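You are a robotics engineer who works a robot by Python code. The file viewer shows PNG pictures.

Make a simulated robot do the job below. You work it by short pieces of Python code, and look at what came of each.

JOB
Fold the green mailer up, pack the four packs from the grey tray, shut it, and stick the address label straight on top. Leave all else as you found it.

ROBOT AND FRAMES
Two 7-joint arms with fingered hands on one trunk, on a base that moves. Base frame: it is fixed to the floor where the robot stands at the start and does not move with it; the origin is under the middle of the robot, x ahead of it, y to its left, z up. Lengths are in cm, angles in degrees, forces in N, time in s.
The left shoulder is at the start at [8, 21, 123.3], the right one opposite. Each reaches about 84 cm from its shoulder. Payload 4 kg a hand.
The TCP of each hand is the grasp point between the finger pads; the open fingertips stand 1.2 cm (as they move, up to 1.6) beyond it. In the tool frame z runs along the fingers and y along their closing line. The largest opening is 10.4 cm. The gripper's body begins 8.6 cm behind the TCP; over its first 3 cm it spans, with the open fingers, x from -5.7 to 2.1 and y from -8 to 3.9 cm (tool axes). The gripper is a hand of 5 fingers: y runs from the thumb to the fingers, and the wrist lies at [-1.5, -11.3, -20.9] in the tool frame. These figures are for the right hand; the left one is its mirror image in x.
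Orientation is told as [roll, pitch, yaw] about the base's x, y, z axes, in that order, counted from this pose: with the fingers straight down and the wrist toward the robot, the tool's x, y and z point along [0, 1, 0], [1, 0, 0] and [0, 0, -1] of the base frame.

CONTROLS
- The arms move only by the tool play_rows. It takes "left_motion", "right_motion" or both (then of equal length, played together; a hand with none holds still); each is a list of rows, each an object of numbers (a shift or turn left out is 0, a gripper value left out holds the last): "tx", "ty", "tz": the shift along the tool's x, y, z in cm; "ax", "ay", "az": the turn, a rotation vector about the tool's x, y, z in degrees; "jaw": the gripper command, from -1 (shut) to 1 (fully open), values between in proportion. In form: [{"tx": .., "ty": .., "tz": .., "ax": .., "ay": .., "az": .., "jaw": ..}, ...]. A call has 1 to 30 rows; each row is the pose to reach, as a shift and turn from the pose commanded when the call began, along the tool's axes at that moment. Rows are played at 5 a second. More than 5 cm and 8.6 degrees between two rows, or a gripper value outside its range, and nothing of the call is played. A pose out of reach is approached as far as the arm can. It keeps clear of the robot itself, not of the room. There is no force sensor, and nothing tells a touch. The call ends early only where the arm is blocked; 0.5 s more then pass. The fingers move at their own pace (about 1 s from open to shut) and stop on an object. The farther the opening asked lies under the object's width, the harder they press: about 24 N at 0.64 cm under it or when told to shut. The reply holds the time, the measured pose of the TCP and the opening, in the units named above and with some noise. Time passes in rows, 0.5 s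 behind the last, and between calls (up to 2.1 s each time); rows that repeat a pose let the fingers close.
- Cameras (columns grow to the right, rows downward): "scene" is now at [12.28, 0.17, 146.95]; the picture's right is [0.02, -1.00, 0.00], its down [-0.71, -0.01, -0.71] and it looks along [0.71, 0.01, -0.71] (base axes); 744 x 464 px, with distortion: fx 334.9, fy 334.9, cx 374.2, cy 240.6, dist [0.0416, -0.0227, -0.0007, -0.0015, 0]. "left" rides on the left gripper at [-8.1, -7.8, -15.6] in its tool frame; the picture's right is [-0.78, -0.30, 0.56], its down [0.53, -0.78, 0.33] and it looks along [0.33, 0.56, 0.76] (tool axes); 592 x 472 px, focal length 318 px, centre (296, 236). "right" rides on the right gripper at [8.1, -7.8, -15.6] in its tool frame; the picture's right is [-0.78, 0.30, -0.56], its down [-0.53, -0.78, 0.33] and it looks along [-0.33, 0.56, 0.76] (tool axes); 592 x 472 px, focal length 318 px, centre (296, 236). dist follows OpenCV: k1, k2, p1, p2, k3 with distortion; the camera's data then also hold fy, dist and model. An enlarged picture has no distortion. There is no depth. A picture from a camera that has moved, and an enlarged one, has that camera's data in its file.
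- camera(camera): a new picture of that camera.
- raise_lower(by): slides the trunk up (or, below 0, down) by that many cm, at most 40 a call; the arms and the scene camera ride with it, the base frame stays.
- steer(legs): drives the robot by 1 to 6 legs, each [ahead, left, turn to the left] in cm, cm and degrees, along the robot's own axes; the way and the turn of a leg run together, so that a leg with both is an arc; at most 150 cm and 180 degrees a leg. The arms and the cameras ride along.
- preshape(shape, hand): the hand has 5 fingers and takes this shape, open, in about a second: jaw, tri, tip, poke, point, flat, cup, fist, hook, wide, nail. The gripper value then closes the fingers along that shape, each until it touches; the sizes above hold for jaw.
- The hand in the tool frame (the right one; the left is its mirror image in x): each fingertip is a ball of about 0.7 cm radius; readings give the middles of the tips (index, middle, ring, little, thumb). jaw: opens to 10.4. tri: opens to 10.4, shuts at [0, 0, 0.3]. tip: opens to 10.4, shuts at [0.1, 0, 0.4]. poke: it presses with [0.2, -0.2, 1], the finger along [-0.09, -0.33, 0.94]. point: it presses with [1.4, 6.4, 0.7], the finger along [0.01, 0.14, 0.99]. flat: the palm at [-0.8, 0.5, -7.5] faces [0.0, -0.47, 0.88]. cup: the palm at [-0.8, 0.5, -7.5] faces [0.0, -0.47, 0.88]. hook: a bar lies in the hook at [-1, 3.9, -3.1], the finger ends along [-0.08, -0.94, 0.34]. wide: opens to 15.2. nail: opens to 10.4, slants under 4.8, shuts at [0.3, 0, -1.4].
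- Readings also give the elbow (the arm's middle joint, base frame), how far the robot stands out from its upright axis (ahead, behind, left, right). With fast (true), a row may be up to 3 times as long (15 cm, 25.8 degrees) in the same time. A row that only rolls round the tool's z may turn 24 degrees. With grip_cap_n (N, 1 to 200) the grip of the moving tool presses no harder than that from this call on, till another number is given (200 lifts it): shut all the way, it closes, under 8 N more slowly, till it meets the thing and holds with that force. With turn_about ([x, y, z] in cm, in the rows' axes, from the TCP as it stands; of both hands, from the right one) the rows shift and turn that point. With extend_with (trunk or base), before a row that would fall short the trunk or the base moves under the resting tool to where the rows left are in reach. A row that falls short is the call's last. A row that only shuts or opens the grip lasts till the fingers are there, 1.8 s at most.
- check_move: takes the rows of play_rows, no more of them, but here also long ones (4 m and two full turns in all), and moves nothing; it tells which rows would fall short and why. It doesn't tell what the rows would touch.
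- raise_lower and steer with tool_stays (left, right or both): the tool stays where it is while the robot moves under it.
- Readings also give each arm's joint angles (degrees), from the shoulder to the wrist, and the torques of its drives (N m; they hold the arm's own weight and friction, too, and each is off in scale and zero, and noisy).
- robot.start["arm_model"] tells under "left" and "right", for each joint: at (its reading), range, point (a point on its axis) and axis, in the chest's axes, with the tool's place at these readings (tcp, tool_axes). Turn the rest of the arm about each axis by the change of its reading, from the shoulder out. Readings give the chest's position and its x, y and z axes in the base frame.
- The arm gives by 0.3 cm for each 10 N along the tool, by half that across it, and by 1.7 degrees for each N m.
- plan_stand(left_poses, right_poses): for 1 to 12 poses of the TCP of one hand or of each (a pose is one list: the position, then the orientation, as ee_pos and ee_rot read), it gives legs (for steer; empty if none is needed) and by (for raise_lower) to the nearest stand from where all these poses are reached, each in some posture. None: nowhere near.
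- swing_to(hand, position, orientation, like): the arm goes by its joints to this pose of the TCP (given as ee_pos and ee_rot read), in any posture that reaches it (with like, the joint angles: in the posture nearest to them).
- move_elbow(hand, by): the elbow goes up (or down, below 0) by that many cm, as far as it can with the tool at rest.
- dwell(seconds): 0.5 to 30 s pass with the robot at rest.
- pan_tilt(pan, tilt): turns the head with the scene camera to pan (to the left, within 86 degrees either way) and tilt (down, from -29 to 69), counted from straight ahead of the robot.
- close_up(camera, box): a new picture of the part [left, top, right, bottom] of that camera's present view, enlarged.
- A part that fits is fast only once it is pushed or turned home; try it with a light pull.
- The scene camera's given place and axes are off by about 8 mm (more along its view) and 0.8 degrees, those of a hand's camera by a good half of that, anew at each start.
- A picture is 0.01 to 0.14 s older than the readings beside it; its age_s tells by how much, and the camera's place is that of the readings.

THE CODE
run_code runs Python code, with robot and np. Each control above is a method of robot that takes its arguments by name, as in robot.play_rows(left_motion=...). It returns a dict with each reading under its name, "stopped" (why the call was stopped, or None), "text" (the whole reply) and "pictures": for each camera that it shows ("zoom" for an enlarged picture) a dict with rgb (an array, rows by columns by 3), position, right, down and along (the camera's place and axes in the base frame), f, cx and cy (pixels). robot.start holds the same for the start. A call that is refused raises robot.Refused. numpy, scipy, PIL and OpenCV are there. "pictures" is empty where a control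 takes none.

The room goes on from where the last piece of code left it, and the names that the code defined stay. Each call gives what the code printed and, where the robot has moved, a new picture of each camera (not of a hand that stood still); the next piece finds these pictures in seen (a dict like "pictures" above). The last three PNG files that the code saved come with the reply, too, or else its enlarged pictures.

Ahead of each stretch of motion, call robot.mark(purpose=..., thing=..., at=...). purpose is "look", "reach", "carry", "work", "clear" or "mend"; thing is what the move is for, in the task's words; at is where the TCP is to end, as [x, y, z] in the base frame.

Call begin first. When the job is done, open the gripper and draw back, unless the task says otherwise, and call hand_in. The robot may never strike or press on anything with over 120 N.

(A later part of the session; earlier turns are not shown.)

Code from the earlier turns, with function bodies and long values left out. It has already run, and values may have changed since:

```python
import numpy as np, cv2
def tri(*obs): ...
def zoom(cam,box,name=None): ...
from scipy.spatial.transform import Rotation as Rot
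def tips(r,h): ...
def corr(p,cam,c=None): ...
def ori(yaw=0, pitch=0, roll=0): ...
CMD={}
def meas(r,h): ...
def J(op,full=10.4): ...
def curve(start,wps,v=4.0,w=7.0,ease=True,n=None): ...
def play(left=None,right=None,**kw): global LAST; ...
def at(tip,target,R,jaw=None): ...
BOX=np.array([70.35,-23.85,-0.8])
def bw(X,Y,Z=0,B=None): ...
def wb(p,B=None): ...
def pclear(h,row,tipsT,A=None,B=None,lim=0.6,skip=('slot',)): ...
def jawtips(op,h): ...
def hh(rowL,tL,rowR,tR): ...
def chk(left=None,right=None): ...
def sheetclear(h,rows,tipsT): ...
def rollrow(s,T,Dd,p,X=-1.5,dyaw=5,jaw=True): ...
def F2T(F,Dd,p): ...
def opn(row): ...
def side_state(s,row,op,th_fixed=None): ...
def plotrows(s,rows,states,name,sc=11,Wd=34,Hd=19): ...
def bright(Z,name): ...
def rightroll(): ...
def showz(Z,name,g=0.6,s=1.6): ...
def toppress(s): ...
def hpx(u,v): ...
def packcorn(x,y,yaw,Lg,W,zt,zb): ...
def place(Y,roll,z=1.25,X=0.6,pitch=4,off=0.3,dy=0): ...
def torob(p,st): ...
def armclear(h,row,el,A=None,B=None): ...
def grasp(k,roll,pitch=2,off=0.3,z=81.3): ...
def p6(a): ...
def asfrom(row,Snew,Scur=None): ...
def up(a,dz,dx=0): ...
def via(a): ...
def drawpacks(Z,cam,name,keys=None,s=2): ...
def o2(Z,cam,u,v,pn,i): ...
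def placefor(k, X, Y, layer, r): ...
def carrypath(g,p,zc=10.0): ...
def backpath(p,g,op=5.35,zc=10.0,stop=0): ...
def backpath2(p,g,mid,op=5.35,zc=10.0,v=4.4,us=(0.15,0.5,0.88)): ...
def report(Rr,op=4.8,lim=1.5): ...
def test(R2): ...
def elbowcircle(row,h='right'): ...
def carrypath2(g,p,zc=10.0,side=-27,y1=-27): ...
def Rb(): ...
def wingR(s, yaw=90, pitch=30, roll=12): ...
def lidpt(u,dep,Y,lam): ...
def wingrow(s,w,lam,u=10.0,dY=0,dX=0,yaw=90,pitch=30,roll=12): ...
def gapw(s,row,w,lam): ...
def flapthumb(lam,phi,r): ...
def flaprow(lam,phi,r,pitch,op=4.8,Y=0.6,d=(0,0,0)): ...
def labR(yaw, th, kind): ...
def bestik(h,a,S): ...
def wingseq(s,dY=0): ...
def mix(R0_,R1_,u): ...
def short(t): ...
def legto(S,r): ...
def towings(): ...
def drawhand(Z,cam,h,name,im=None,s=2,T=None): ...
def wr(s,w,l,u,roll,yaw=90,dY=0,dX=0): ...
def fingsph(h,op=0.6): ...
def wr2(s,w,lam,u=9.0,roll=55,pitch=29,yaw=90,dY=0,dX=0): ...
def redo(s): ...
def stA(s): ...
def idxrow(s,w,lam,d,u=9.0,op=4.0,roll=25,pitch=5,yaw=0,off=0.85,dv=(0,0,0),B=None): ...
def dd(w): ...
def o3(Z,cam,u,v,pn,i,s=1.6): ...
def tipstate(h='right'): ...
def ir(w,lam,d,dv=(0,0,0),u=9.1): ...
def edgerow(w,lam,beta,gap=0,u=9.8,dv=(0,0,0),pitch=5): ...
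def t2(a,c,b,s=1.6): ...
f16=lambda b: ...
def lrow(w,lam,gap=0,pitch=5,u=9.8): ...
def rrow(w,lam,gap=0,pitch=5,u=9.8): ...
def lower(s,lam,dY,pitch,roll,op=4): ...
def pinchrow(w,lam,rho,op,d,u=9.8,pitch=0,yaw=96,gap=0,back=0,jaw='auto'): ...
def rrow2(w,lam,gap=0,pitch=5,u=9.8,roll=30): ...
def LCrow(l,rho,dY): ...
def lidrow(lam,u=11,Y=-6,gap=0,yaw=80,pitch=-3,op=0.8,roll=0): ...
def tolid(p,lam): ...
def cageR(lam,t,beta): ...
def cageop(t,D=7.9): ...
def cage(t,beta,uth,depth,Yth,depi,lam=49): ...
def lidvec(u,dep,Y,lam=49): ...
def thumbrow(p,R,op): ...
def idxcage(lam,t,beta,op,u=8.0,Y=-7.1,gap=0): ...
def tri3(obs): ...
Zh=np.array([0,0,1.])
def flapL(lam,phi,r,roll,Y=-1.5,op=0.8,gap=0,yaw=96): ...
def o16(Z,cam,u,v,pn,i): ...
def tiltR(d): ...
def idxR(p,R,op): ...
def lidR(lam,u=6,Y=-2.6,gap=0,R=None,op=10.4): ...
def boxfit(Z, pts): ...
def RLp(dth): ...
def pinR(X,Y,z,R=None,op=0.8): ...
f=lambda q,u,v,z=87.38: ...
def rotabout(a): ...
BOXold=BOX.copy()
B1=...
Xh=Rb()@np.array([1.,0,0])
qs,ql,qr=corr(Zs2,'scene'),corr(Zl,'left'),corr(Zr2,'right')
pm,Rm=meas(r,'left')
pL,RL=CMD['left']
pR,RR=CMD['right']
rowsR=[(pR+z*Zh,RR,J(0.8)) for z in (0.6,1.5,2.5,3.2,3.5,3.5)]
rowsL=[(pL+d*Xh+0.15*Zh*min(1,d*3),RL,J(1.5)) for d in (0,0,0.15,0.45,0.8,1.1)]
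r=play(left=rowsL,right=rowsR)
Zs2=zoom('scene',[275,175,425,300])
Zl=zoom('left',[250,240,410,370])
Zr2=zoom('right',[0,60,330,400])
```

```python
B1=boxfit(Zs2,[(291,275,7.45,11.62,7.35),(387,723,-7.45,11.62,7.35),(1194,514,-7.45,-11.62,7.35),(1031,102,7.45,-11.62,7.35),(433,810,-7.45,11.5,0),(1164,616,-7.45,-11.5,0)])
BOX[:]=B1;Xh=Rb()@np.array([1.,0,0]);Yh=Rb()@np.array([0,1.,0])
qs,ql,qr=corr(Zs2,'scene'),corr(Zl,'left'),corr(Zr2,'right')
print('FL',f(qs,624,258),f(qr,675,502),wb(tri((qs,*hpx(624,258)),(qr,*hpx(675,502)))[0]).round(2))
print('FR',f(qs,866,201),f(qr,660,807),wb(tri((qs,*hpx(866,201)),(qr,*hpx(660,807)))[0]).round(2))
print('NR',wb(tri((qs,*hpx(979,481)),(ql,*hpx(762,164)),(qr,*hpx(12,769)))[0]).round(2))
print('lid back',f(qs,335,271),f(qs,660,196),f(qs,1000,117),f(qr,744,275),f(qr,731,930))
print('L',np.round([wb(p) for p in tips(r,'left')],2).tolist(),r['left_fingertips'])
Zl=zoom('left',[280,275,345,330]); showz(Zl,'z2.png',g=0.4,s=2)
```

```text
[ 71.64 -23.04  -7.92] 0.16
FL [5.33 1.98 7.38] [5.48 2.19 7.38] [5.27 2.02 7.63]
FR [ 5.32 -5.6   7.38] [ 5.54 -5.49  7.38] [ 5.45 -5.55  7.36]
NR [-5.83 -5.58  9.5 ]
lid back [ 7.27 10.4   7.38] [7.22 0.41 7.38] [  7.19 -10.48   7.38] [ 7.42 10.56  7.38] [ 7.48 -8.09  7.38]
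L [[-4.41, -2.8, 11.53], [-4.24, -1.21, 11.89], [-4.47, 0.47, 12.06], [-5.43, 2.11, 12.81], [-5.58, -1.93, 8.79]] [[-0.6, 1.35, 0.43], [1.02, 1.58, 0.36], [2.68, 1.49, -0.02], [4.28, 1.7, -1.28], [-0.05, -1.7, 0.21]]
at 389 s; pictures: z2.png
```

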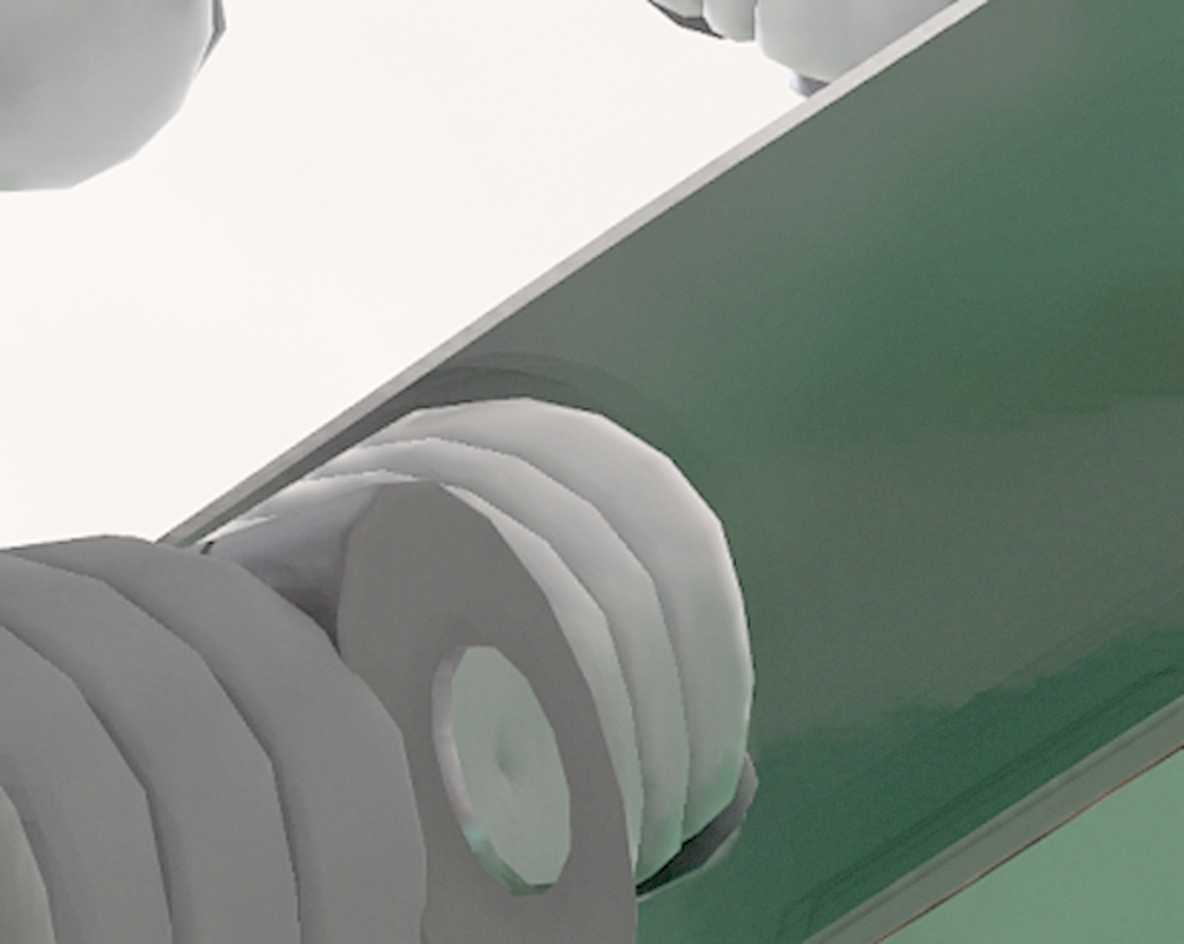

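```python
pL,RL=CMD['left']
R3=ori(BOX[2]+70,2)
rowsL=[(pL+d*Xh,RL,J(1.5)) for d in (0.15,0.3,0.4)]
rowsR=curve(CMD['right'],[pinR(3.2,-0.8,10.6),pinR(2.6,-0.7,9.0)],n=5,ease=False)+[pinR(2.55,-0.7,z) for z in (8.5,8.1,7.85)]
r=play(left=rowsL,right=rowsR)
print(np.round([wb(p) for p in tips(r,'right')],2).tolist())
Zs2=zoom('scene',[275,175,425,300]); showz(Zs2,'z1.png',g=0.9,s=2)
Zl=zoom('left',[250,240,410,370]); showz(Zl,'z2.png',g=0.45,s=1.6)
Zr2=zoom('right',[0,60,330,400]); showz(Zr2,'z3.png',g=0.8,s=1.6)
```

```text
t 391.5 stopped None chest z 130.31
  left [ 66.36 -24.22  90.35] [12.2, -69.5, -24.8] err [-0.22 -0.07  0.25] 0.2deg w 1.71 elbow [28.25, 2.92, 103.0] q [56.9, -24.3, -84.7, 52.6, 12.1, 64.6, -39.3]
  right [ 74.14 -25.35  88.47] [-0.3, -2.0, 61.7] err [ 0.02 -0.19  0.26] 0.5deg w 0.95 elbow [40.51, -35.78, 101.89] q [18.3, 22.0, -23.5, 80.0, 43.7, -82.3, -63.7]
[[2.68, -0.71, 8.19], [4.2, -1.32, 8.12], [5.85, -1.84, 8.5], [7.35, -2.16, 9.75], [2.32, -3.04, 8.15]]
at 391 s; pictures: scene, right, left, z1.png, z2.png, z3.png
```

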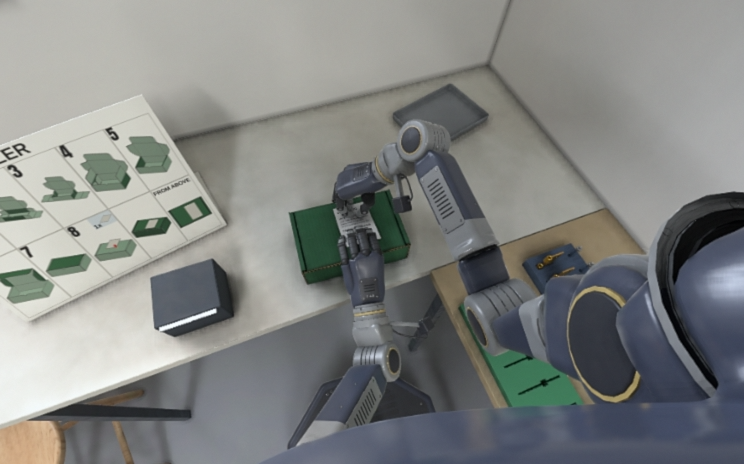

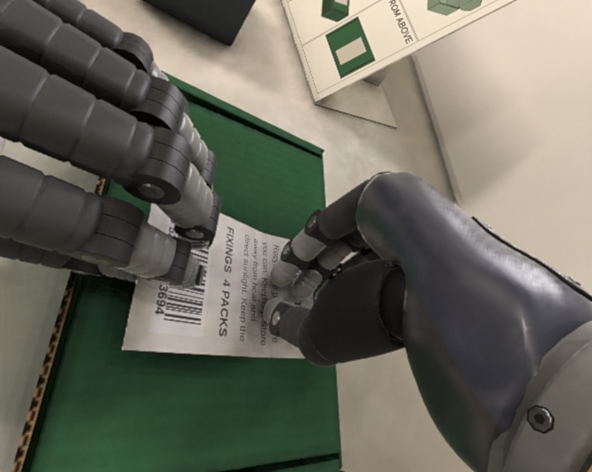

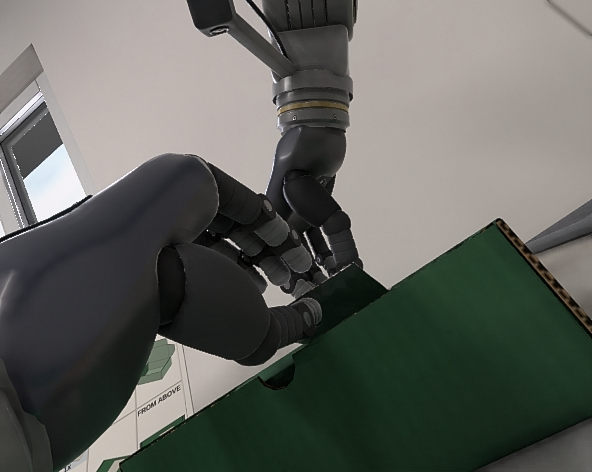

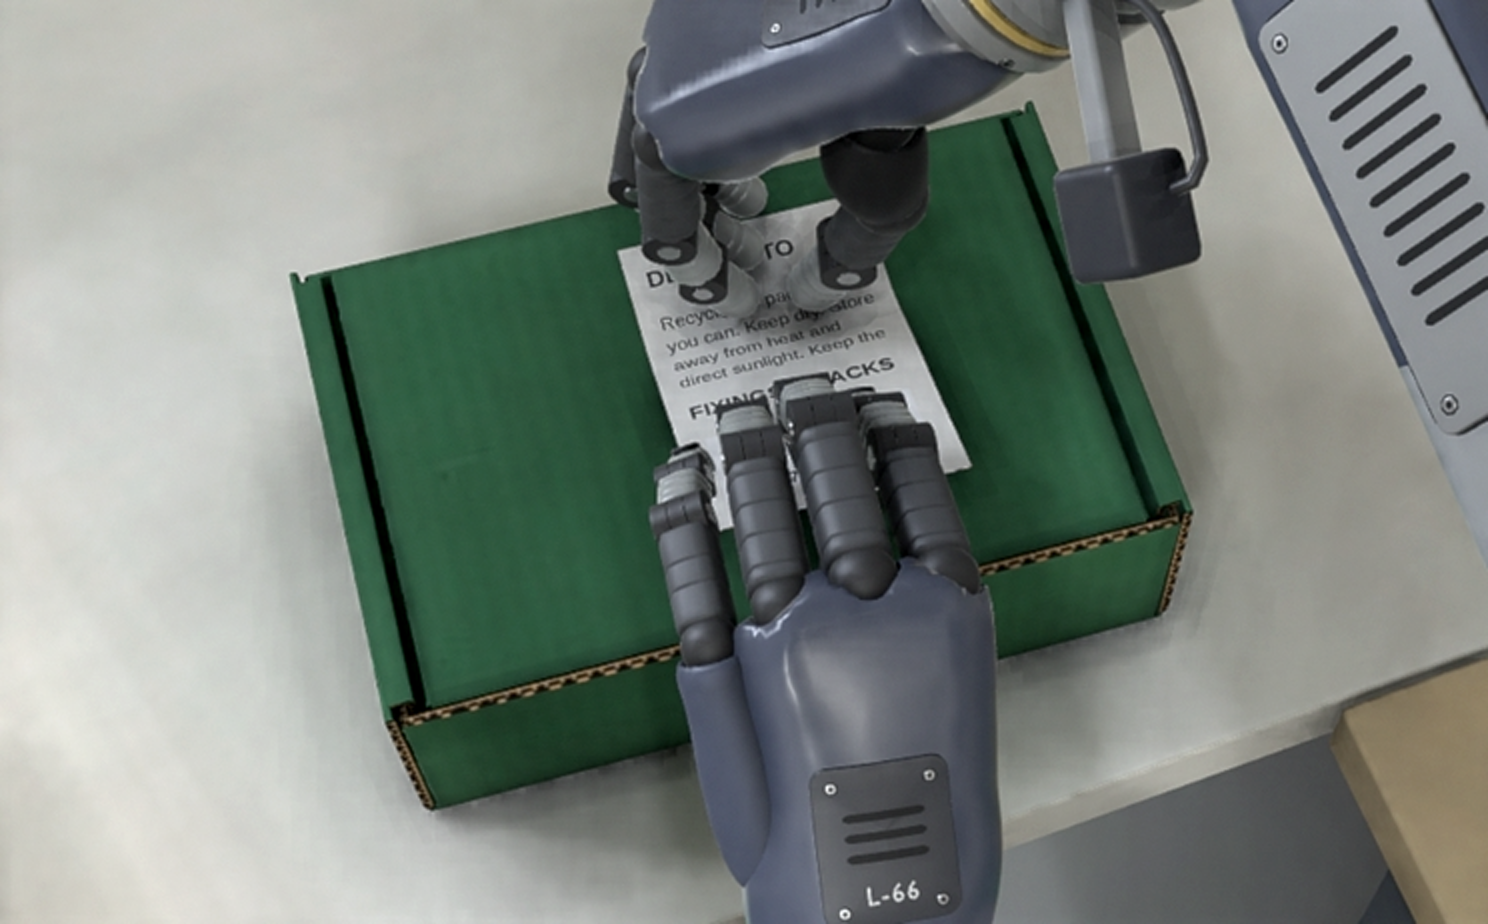

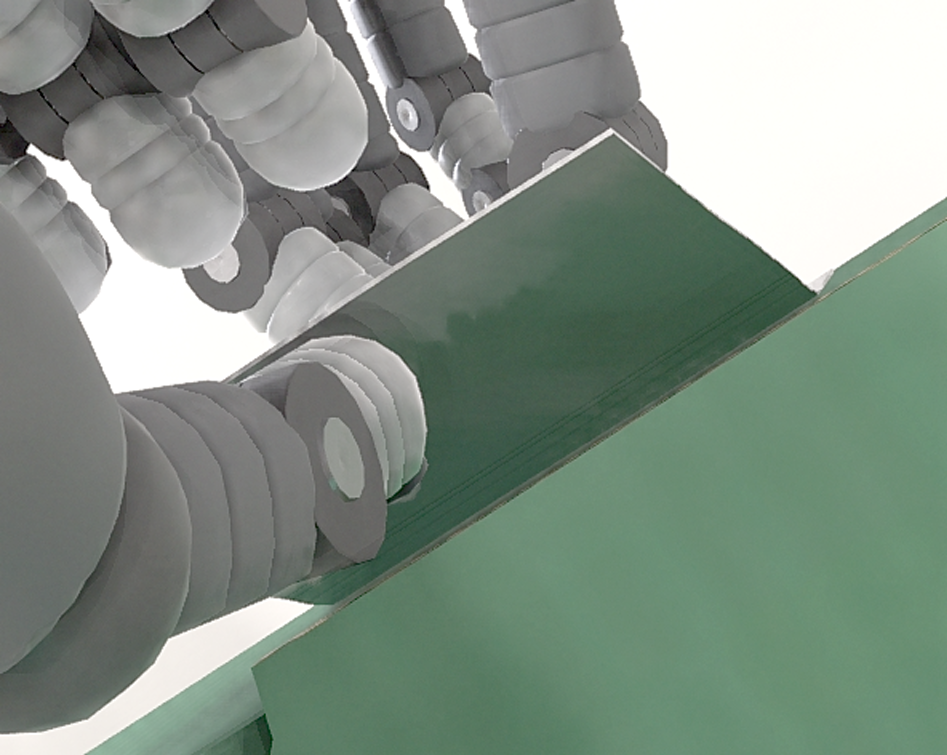

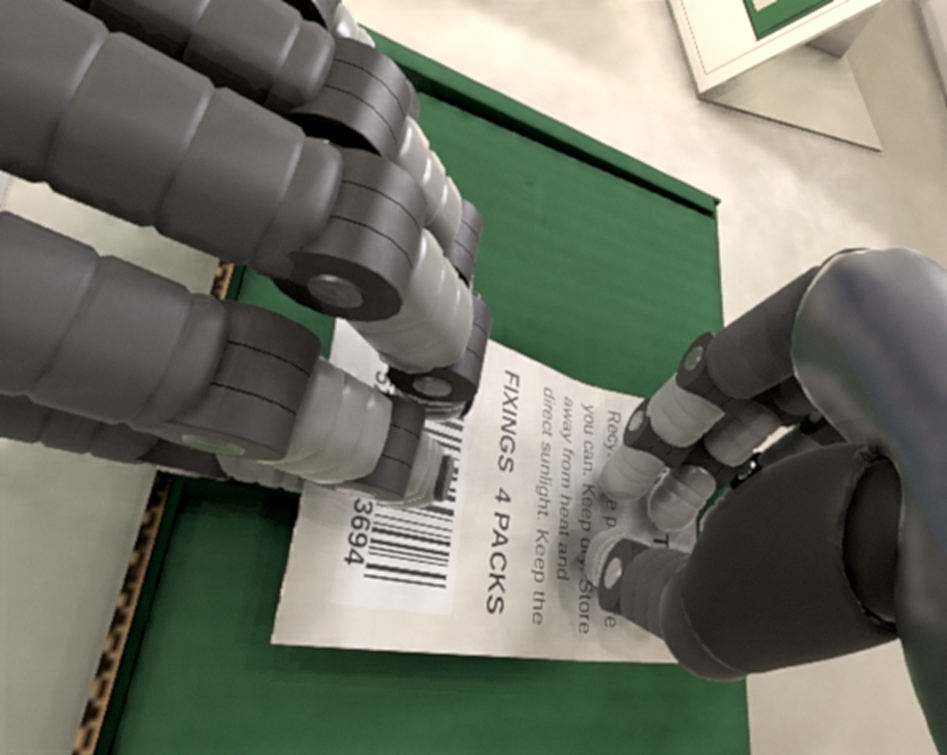

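```python
pL,RL=CMD['left']
rowsL=[(pL-d*Xh-0.25*d*Zh,RL,J(1.5)) for d in (0.3,0.6,0.9)]
robot.mark(purpose='clear',thing='address label',at=[float(v) for v in (pL-4*Xh)])
r=play(left=rowsL)
print(r['left_fingertips'],np.round([wb(p) for p in tips(r,'left')],2).tolist())
Zs2=zoom('scene',[275,175,425,300]); showz(Zs2,'z1.png',g=0.9,s=2)
Zl=zoom('left',[250,240,410,370]); showz(Zl,'z2.png',g=0.45,s=1.6)
Zr2=zoom('right',[0,60,330,400]); showz(Zr2,'z3.png',g=0.8,s=1.6)
```

```text
t 392.5 stopped None chest z 130.28
  left [ 65.77 -24.21  90.02] [12.2, -69.6, -25.0] err [ 0.09 -0.19  0.14] 0.2deg w 1.42 elbow [28.32, 3.54, 102.79] q [54.7, -23.7, -84.6, 52.5, 14.1, 65.8, -40.2]
[[-0.6, 1.35, 0.43], [1.02, 1.58, 0.36], [2.68, 1.49, -0.02], [4.28, 1.7, -1.28], [-0.14, -1.63, 0.31]] [[-4.86, -2.73, 11.09], [-4.69, -1.14, 11.45], [-4.91, 0.55, 11.62], [-5.87, 2.2, 12.36], [-5.92, -1.96, 8.38]]
at 392 s; pictures: scene, left, z1.png, z2.png, z3.png
```

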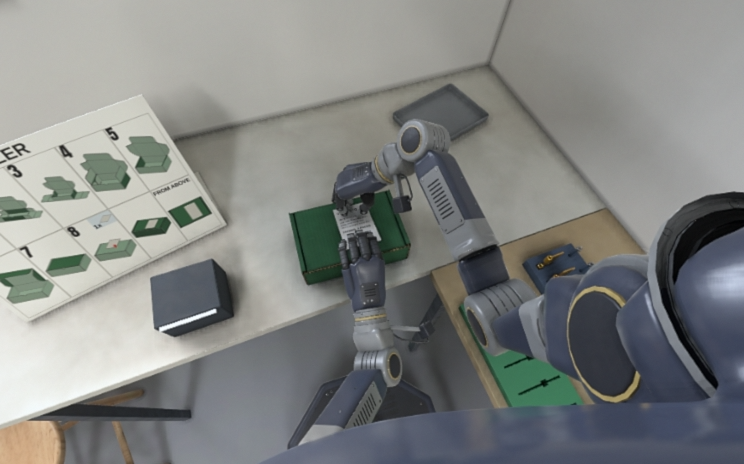

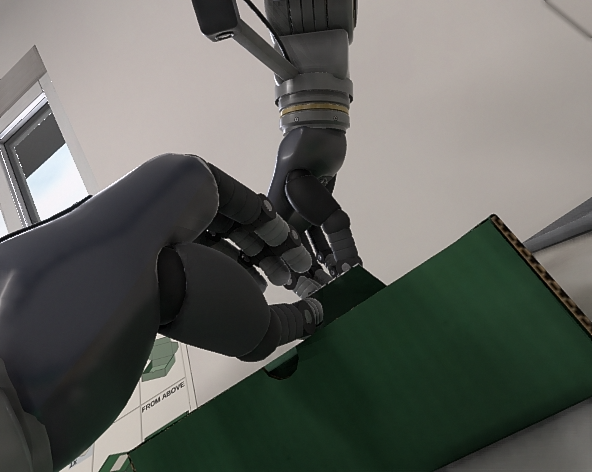

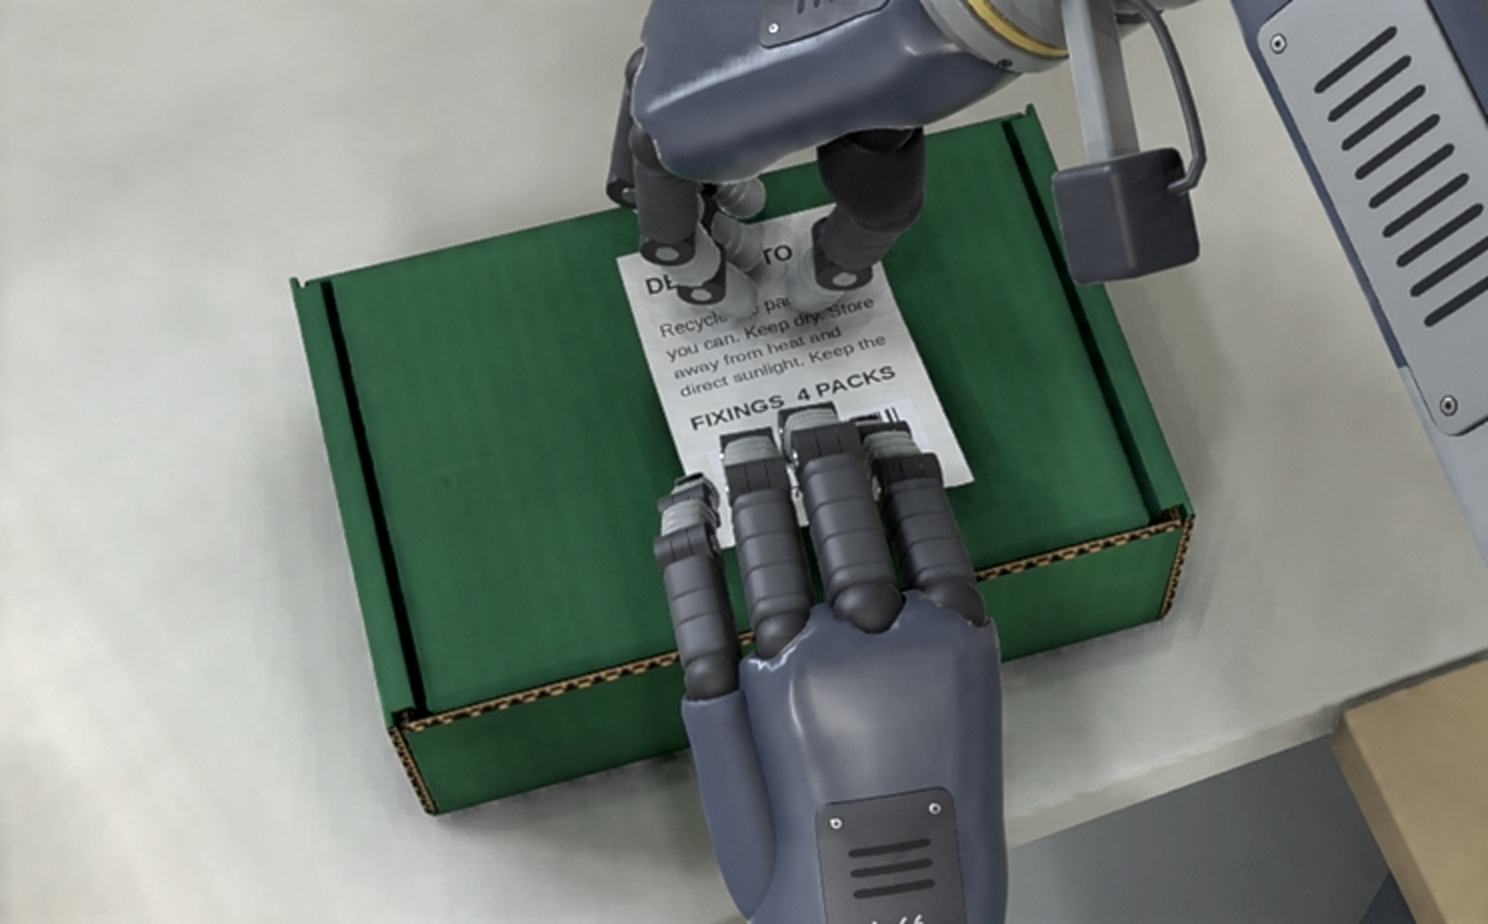

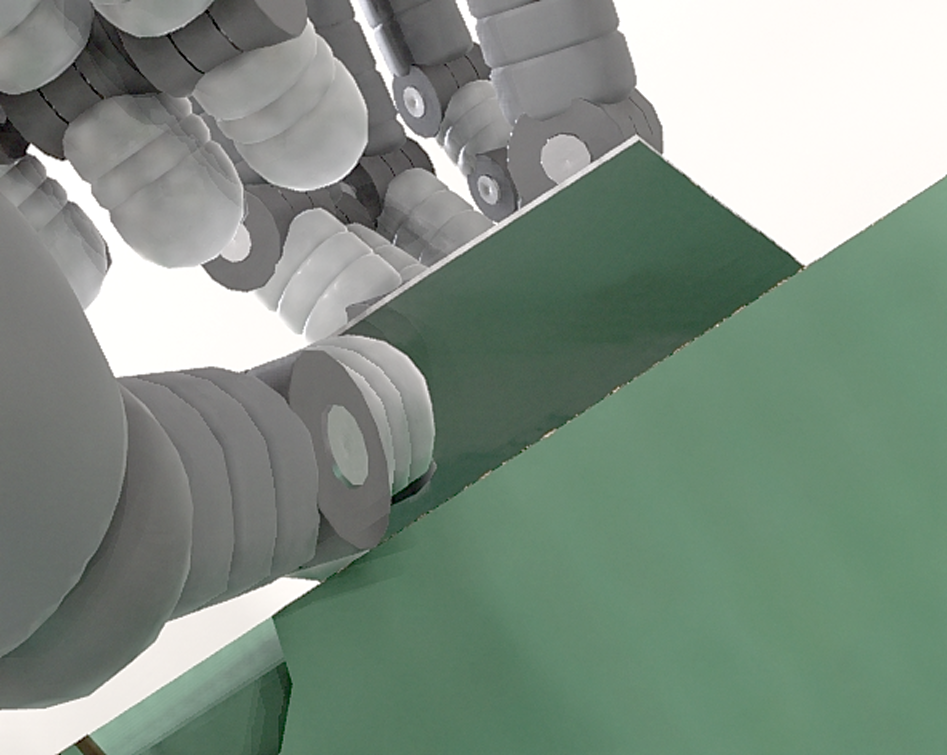

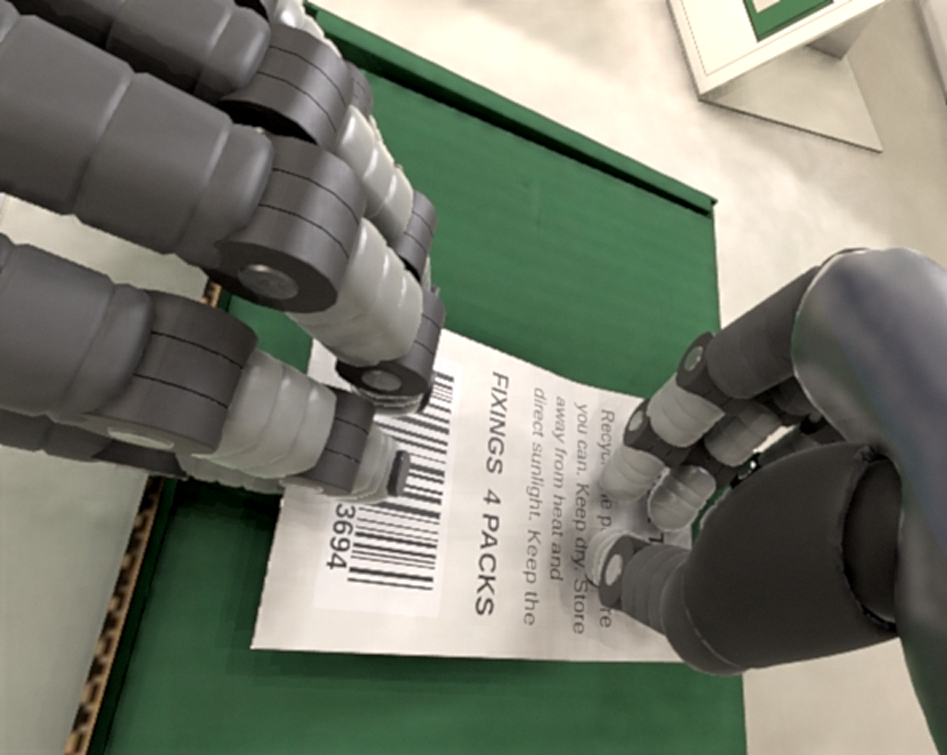

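```python
pL,RL=CMD['left'];pR,RR=CMD['right']
th0=pL+RL@jawtips(1.5,'left')[4]
def thL(back,up,dth,op): 
    R=Rot.from_rotvec(Yh*np.radians(dth)).as_matrix()@RL
    return at(jawtips(op,'left')[4],th0-back*Xh+up*Zh,R,J(op))
rowsL=[thL(0,0.05,1,2.0),thL(0.05,0.1,3,2.6),thL(0.15,0.1,5,3.2),thL(0.35,0.1,7,3.8),thL(0.6,0.1,9,3.8),thL(0.85,0.1,11,3.8)]
rowsR=[(pR-0.1*Zh,RR,J(0.8)),(pR-0.2*Zh,RR,J(0.8))]
print(chk(left=rowsL,right=rowsR),hh(rowsL[-1],jawtips(3.8,'left'),rowsR[-1],jawtips(0.8,'right')))
r=play(left=rowsL,right=rowsR)
print(r['left_fingertips'],np.round([wb(p) for p in tips(r,'left')],2).tolist())
Zs2=zoom('scene',[275,175,425,300]); showz(Zs2,'z1.png',g=0.9,s=2)
Zl=zoom('left',[250,250,410,380]); showz(Zl,'z2.png',g=0.45,s=1.6)
Zr2=zoom('right',[0,60,330,400]); showz(Zr2,'z3.png',g=0.8,s=1.6)
```

```text
every row is in reach (np.float64(3.6), 'tip0', 'th0.8')
t 394.2 stopped None chest z 130.48
  left [ 65.6  -24.22  91.1 ] [6.0, -58.9, -19.5] err [-0.09 -0.08  0.21] 0.3deg w 3.79 elbow [25.75, 5.01, 103.37] q [42.1, -25.4, -77.5, 67.9, 29.2, 50.0, -52.6]
  right [ 74.04 -25.34  88.54] [-0.3, -2.0, 61.7] err [-0.08 -0.18  0.53] 0.5deg w 0.86 elbow [40.27, -35.55, 102.0] q [18.3, 22.1, -23.5, 79.7, 43.7, -82.2, -63.7]
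[[-0.65, 2.6, 0.36], [1.11, 2.62, 0.4], [2.78, 2.66, -0.02], [4.3, 2.93, -1.2], [-0.03, -2.67, 0.24]] [[-4.27, -2.94, 13.11], [-4.03, -1.19, 13.2], [-4.18, 0.49, 13.54], [-4.88, 2.05, 14.46], [-6.97, -1.77, 8.69]]
at 394 s; pictures: scene, left, z1.png, z2.png, z3.png
```

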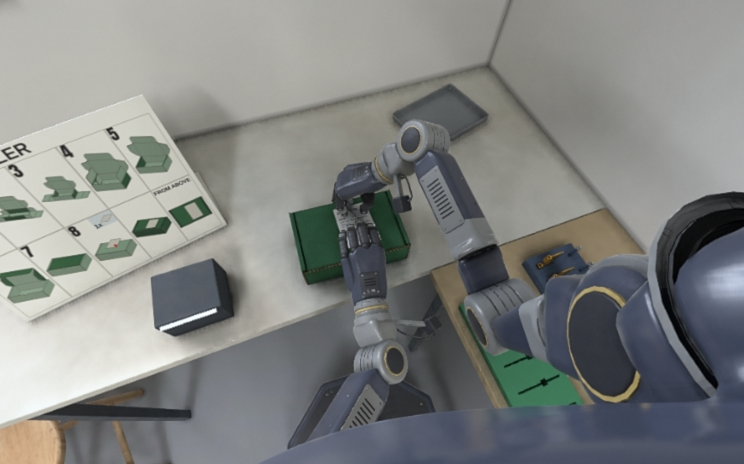

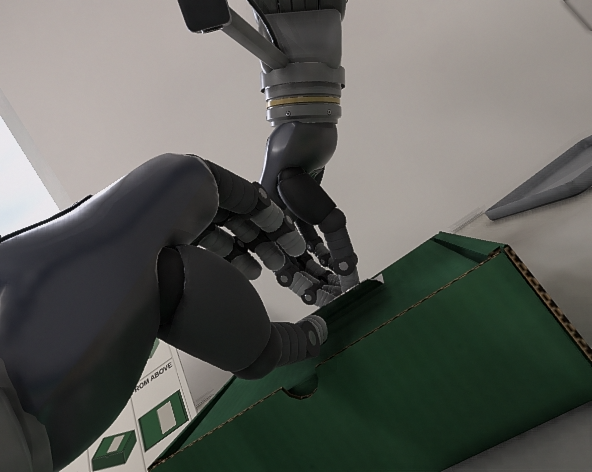

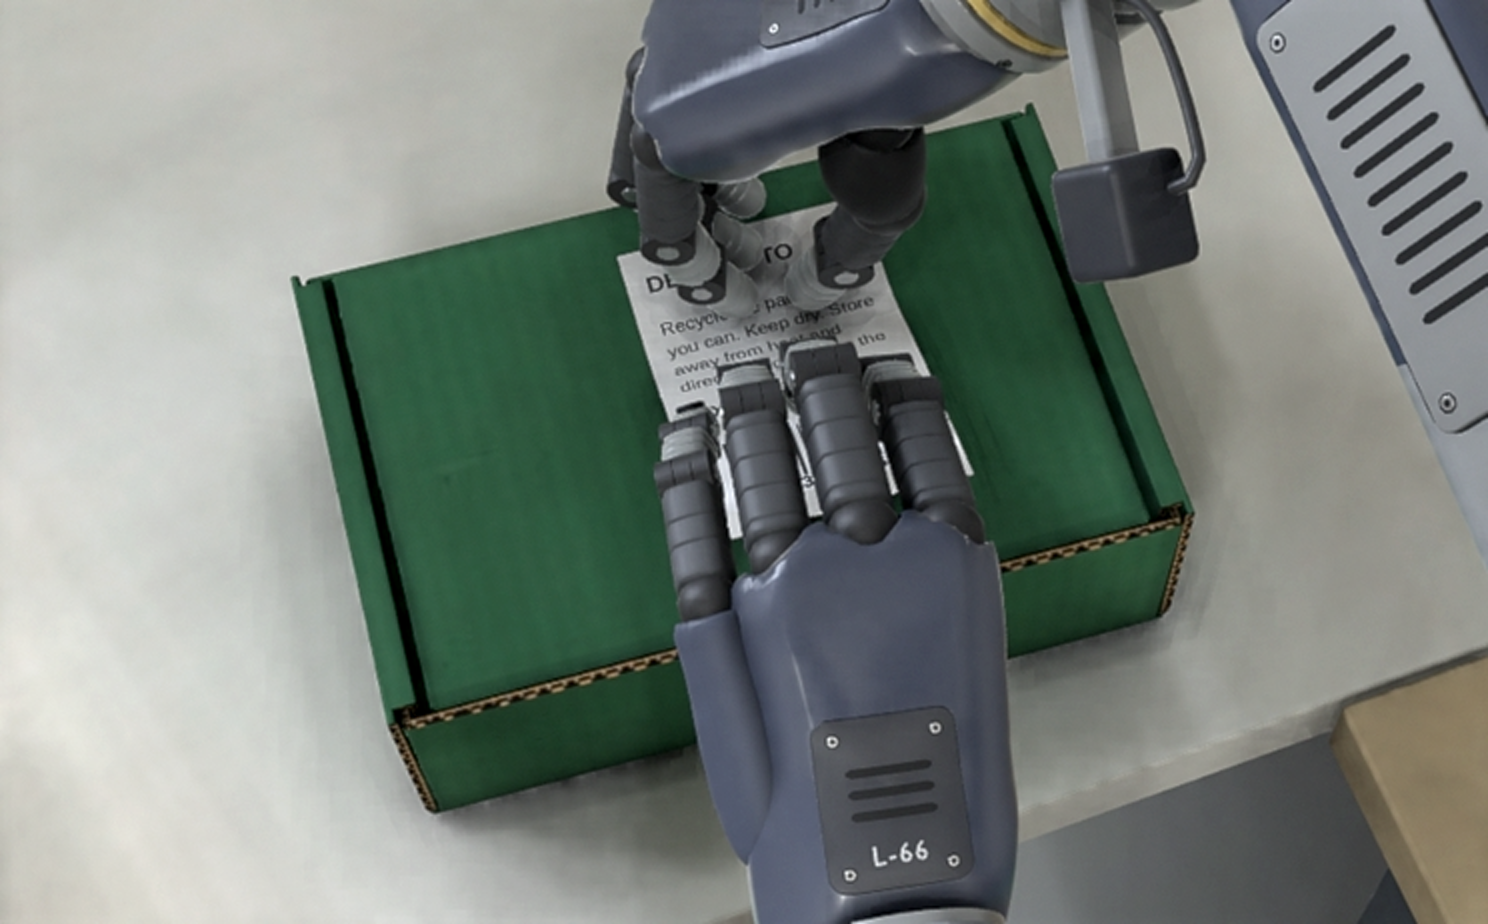

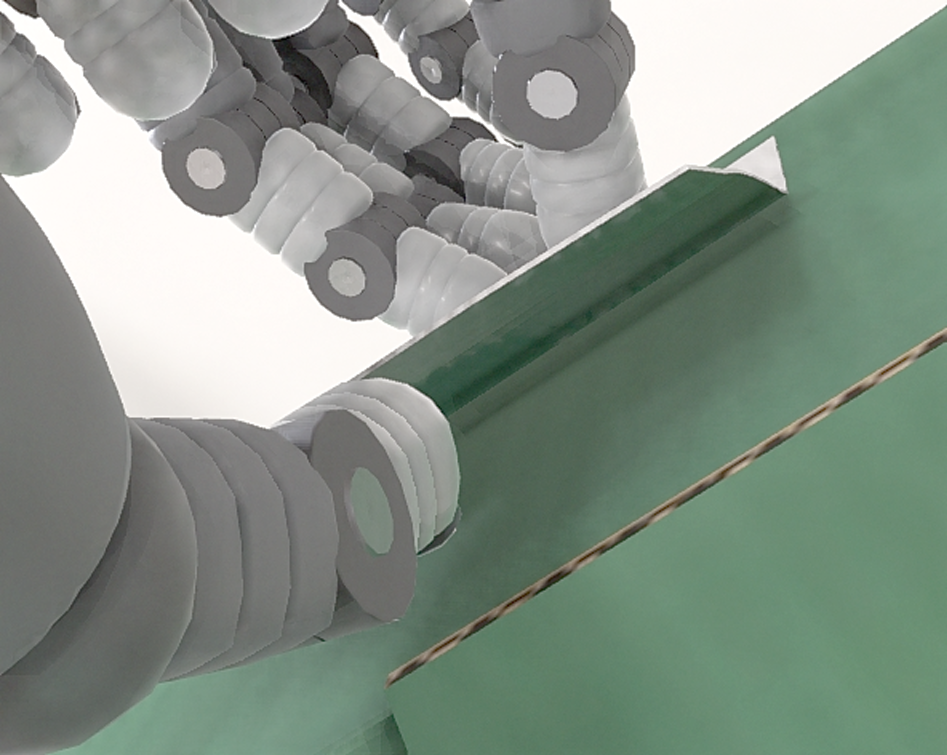

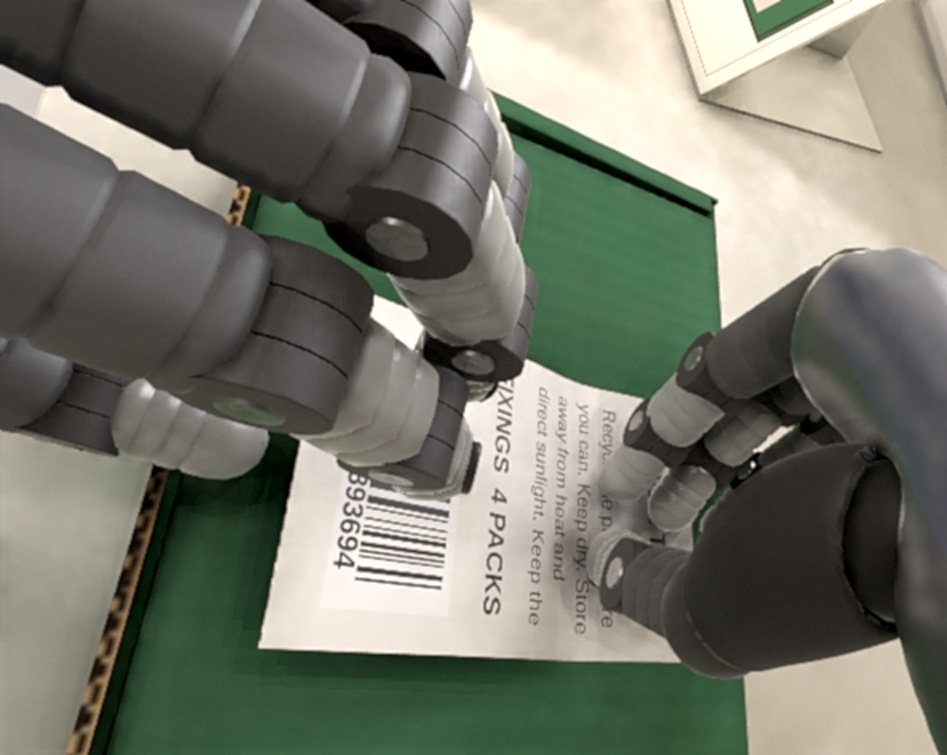

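```python
pL,RL=CMD['left']
Rh=labR(BOX[2]-6,42,'a');opH=5.6
def holdL(X,Y,z,R=Rh,op=opH): return at(jawtips(op,'left')[0],bw(X,Y,z)+[0,0.2,-0.22],R,J(op))
w1=(pL-1.3*Xh+0.3*Zh+0.3*Yh,RL,J(3.8))
w2=holdL(-5.6,5.2,11.8,R=mix(RL,Rh,0.7))
w3=holdL(-4.3,6.0,9.0)
rowsL=curve(CMD['left'],[w1,w2,w3],v=2.0,w=4,ease=False)+[holdL(-4.2,6.0,z) for z in (8.3,7.9,7.65)]
op=3.8;tr=np.array(r['right_fingertips'])
for r_ in rowsL:
    op=min((r_[2]+1)/2*10.4,op+2);T=jawtips(op,'left');ra=(r_[0]+[0,-0.2,0.22],r_[1])
    print(round(op,1),np.round(wb(ra[0]+ra[1]@T[0]),1),np.round(wb(ra[0]+ra[1]@T[4]),1),pclear('left',ra,T,lim=0.6))
print(np.round([wb(ra[0]+ra[1]@t) for t in T],1).tolist())
for X,op_,Yi in [(-5.1,0.8,-0.7),(-5.1,4.4,1.0),(0,4.4,1.0)]:
    print(hh(rowsL[-1],T,pinR(X,Yi,7.8,op=op_),jawtips(op_,'right')))
print(chk(left=rowsL),chk(right=[pinR(-5.1,-0.7,7.8),pinR(-5.1,1.0,7.8,op=4.4),pinR(4.5,1.0,7.8,op=4.4)]))
```

```text
5.6 [-5.  -2.5 14.2] [-8.6 -1.2  8.2] []
5.6 [-5.1 -0.9 13.9] [-8.9  0.4  8. ] []
5.6 [-5.3  1.3 13.5] [-9.3  2.5  7.7] []
5.6 [-5.5  3.4 12.8] [-9.7  4.6  7.2] []
5.6 [-5.6  4.9 12.1] [-10.    6.1   6.6] []
5.6 [-5.3  5.6 10.9] [-9.9  6.7  5.5] []
5.6 [-4.3  6.   9. ] [-9.   7.1  3.8] []
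5.6 [-4.2  6.   8.3] [-8.9  7.1  3.1] ['lid:tip1 0.3']
5.6 [-4.2  6.   7.9] [-8.9  7.1  2.7] ['lid:tip1 -0.1']
5.6 [-4.2  6.   7.7] [-8.9  7.1  2.4] ['lid:tip1 -0.4', 'wL:tip2 0.5', 'iL:tip3 0.6']
[[-4.2, 6.0, 7.7], [-4.0, 7.7, 7.7], [-4.1, 9.4, 8.0], [-4.8, 10.9, 8.8], [-8.9, 7.1, 2.4]]
(np.float64(2.9), 'f0.1', 'f0.1')
(np.float64(2.0), 'f0.1', 'f0.1')
(np.float64(4.7), 'f0.2', 'f0.2')
every row is in reach every row is in reach
at 394 s; pictures: scene
```

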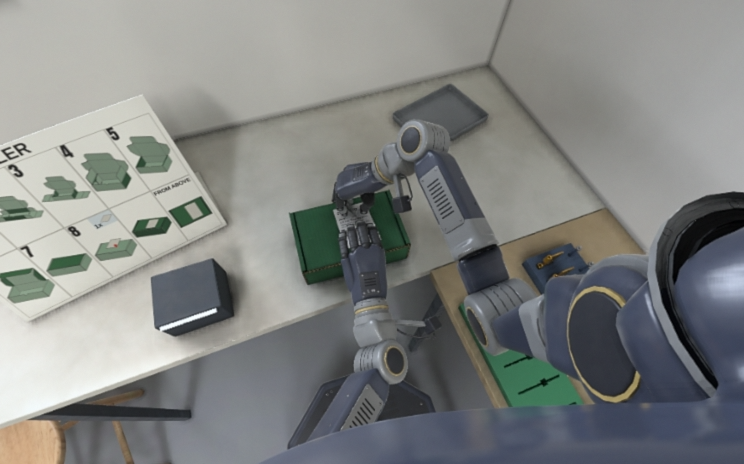

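```python
w1=(pL-1.3*Xh+0.3*Zh+0.3*Yh,RL,J(3.8))
rowsL=[w1]+curve(w1,[w2,w3],v=2.0,w=4,ease=False)+[holdL(-4.2,6.0,z) for z in (8.3,7.85,7.55)]
rowsR=[pinR(2.55,-0.7,7.8)]
robot.mark(purpose='reach',thing='green mailer',at=[float(v) for v in rowsL[-1][0]])
r=play(left=rowsL,right=rowsR)
print(np.round([wb(p) for p in tips(r,'left')],2).tolist())
Zs2=zoom('scene',[285,180,420,295]); showz(Zs2,'z1.png',g=0.9,s=2)
Zl=zoom('left',[260,130,520,340]); showz(Zl,'z2.png',g=0.6,s=1.8)
```

```text
t 397.3 stopped None chest z 130.48
  left [ 65.8  -15.25  85.13] [0.1, -48.5, -14.1] err [-0.07 -0.15  0.15] 0.5deg w 5.43 elbow [23.58, 10.02, 104.11] q [18.1, -25.9, -45.9, 77.1, 32.6, 37.8, -44.7]
  right [ 74.15 -25.17  88.58] [-0.3, -2.0, 61.7] err [ 0.03 -0.01  0.42] 0.5deg w 0.86 elbow [40.27, -35.55, 102.0] q [18.2, 22.1, -23.6, 79.8, 43.7, -82.2, -63.7]
[[-4.27, 6.02, 7.4], [-4.13, 7.73, 7.55], [-4.19, 9.39, 7.84], [-4.84, 11.02, 8.74], [-8.92, 7.26, 2.3]]
at 397 s; pictures: scene, left, z1.png, z2.png
```

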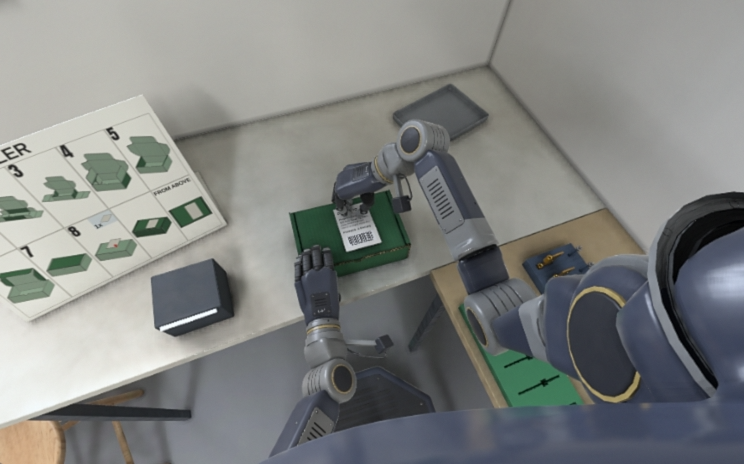

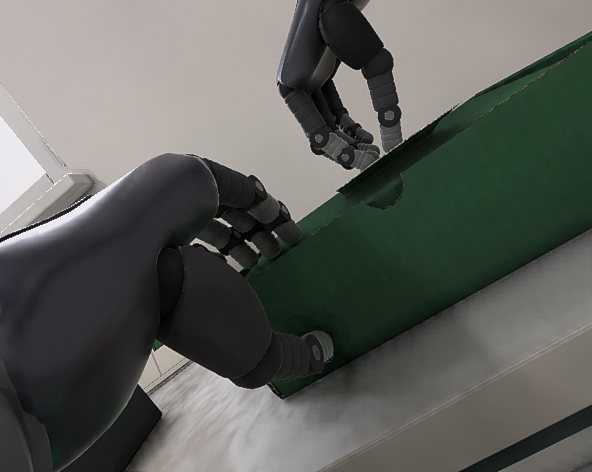

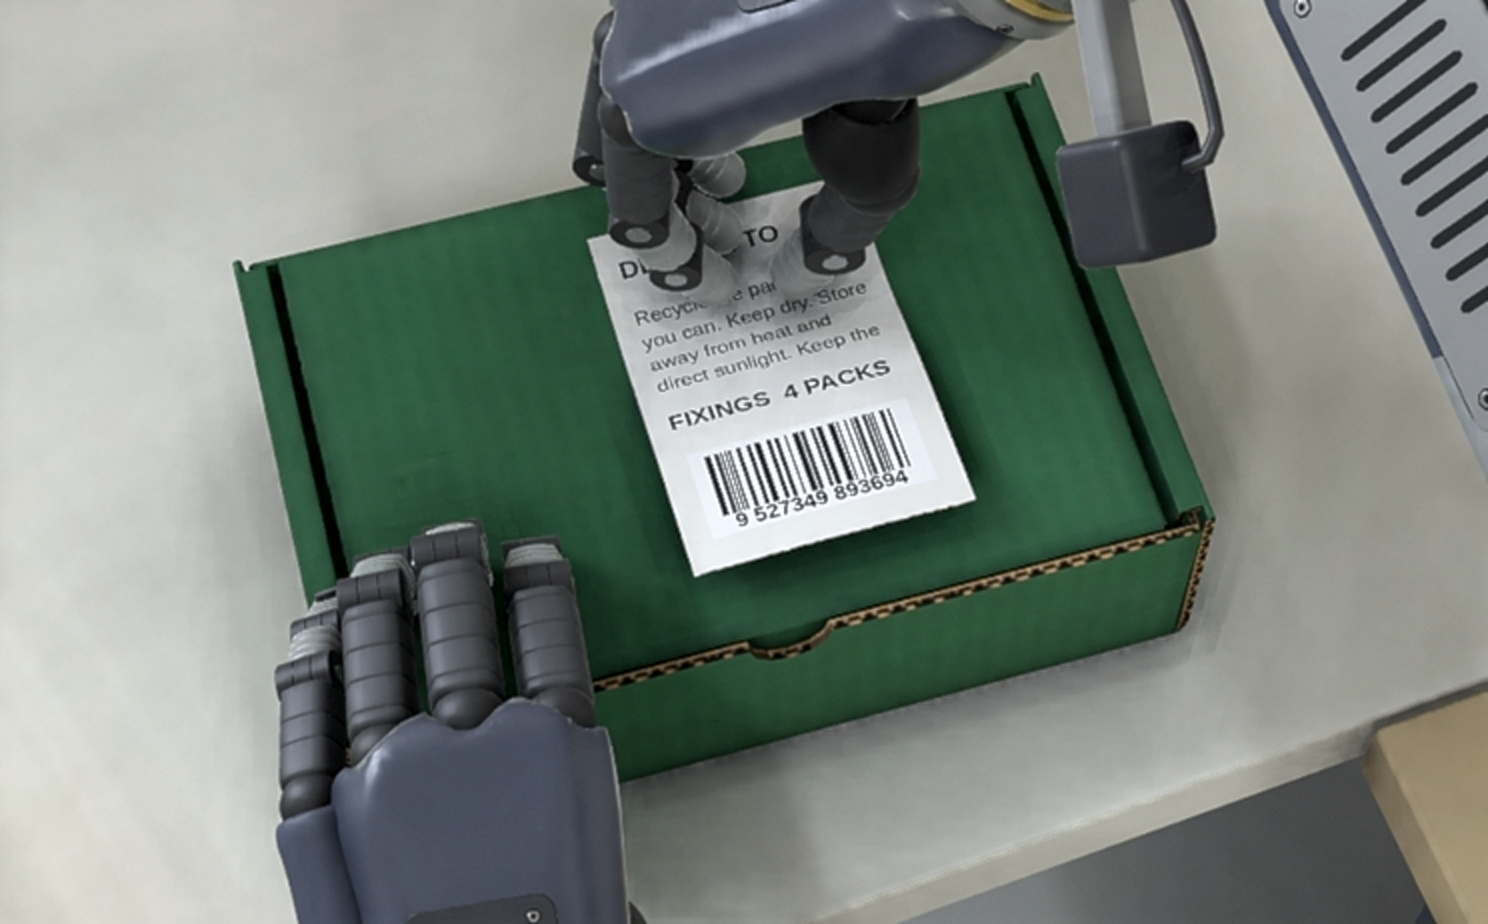

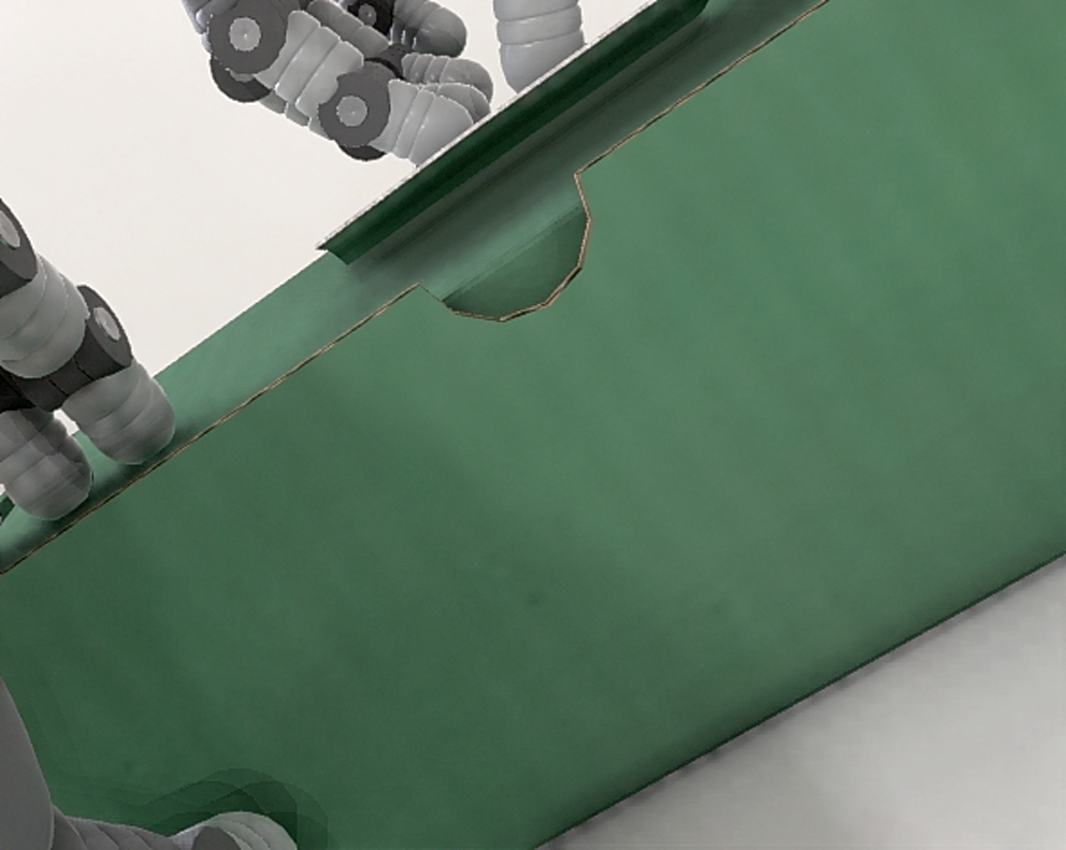

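```python
def zst(X): return 7.88+0.049*(X-2.5)
rowsL=[holdL(-4.2,6.0,7.35),holdL(-4.2,6.0,7.2)]
Xs=[2.55,2.3,1.8,1.1,0.4,-0.3,-1.0,-1.7,-2.4,-3.1,-3.8,-4.4,-4.8]
rowsR=[pinR(X,-0.6,zst(X)) for X in Xs]
robot.mark(purpose='work',thing='address label',at=[float(v) for v in rowsR[-1][0]])
r=play(left=rowsL,right=rowsR)
print(np.round([wb(p) for p in tips(r,'right')],2).tolist(),np.round([wb(p) for p in tips(r,'left')],2).tolist())
Zs2=zoom('scene',[285,180,420,295]); showz(Zs2,'z1.png',g=0.9,s=2)
Zl=zoom('left',[260,60,560,300]); showz(Zl,'z2.png',g=0.6,s=1.8)
```

```text
t 400.3 stopped None chest z 130.48
  left [ 65.88 -15.13  85.2 ] [0.3, -49.0, -14.2] err [ 0.01 -0.03  0.57] 1.0deg w 5.55 elbow [23.96, 9.87, 103.89] q [18.1, -25.3, -46.3, 76.3, 32.4, 38.7, -44.3]
  right [ 66.96 -24.2   88.31] [-0.6, -2.2, 61.6] err [ 0.11 -0.15  0.43] 0.8deg w 0.88 elbow [33.87, -32.25, 100.43] q [22.0, 7.7, -23.1, 95.4, 38.9, -86.1, -65.6]
[[-4.59, -0.56, 8.03], [-3.06, -1.17, 7.97], [-1.42, -1.69, 8.35], [0.07, -2.02, 9.62], [-4.76, -2.85, 7.94]] [[-4.23, 6.15, 7.5], [-4.09, 7.86, 7.65], [-4.16, 9.52, 7.94], [-4.81, 11.15, 8.83], [-8.92, 7.45, 2.32]]
at 400 s; pictures: scene, right, z1.png, z2.png
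```

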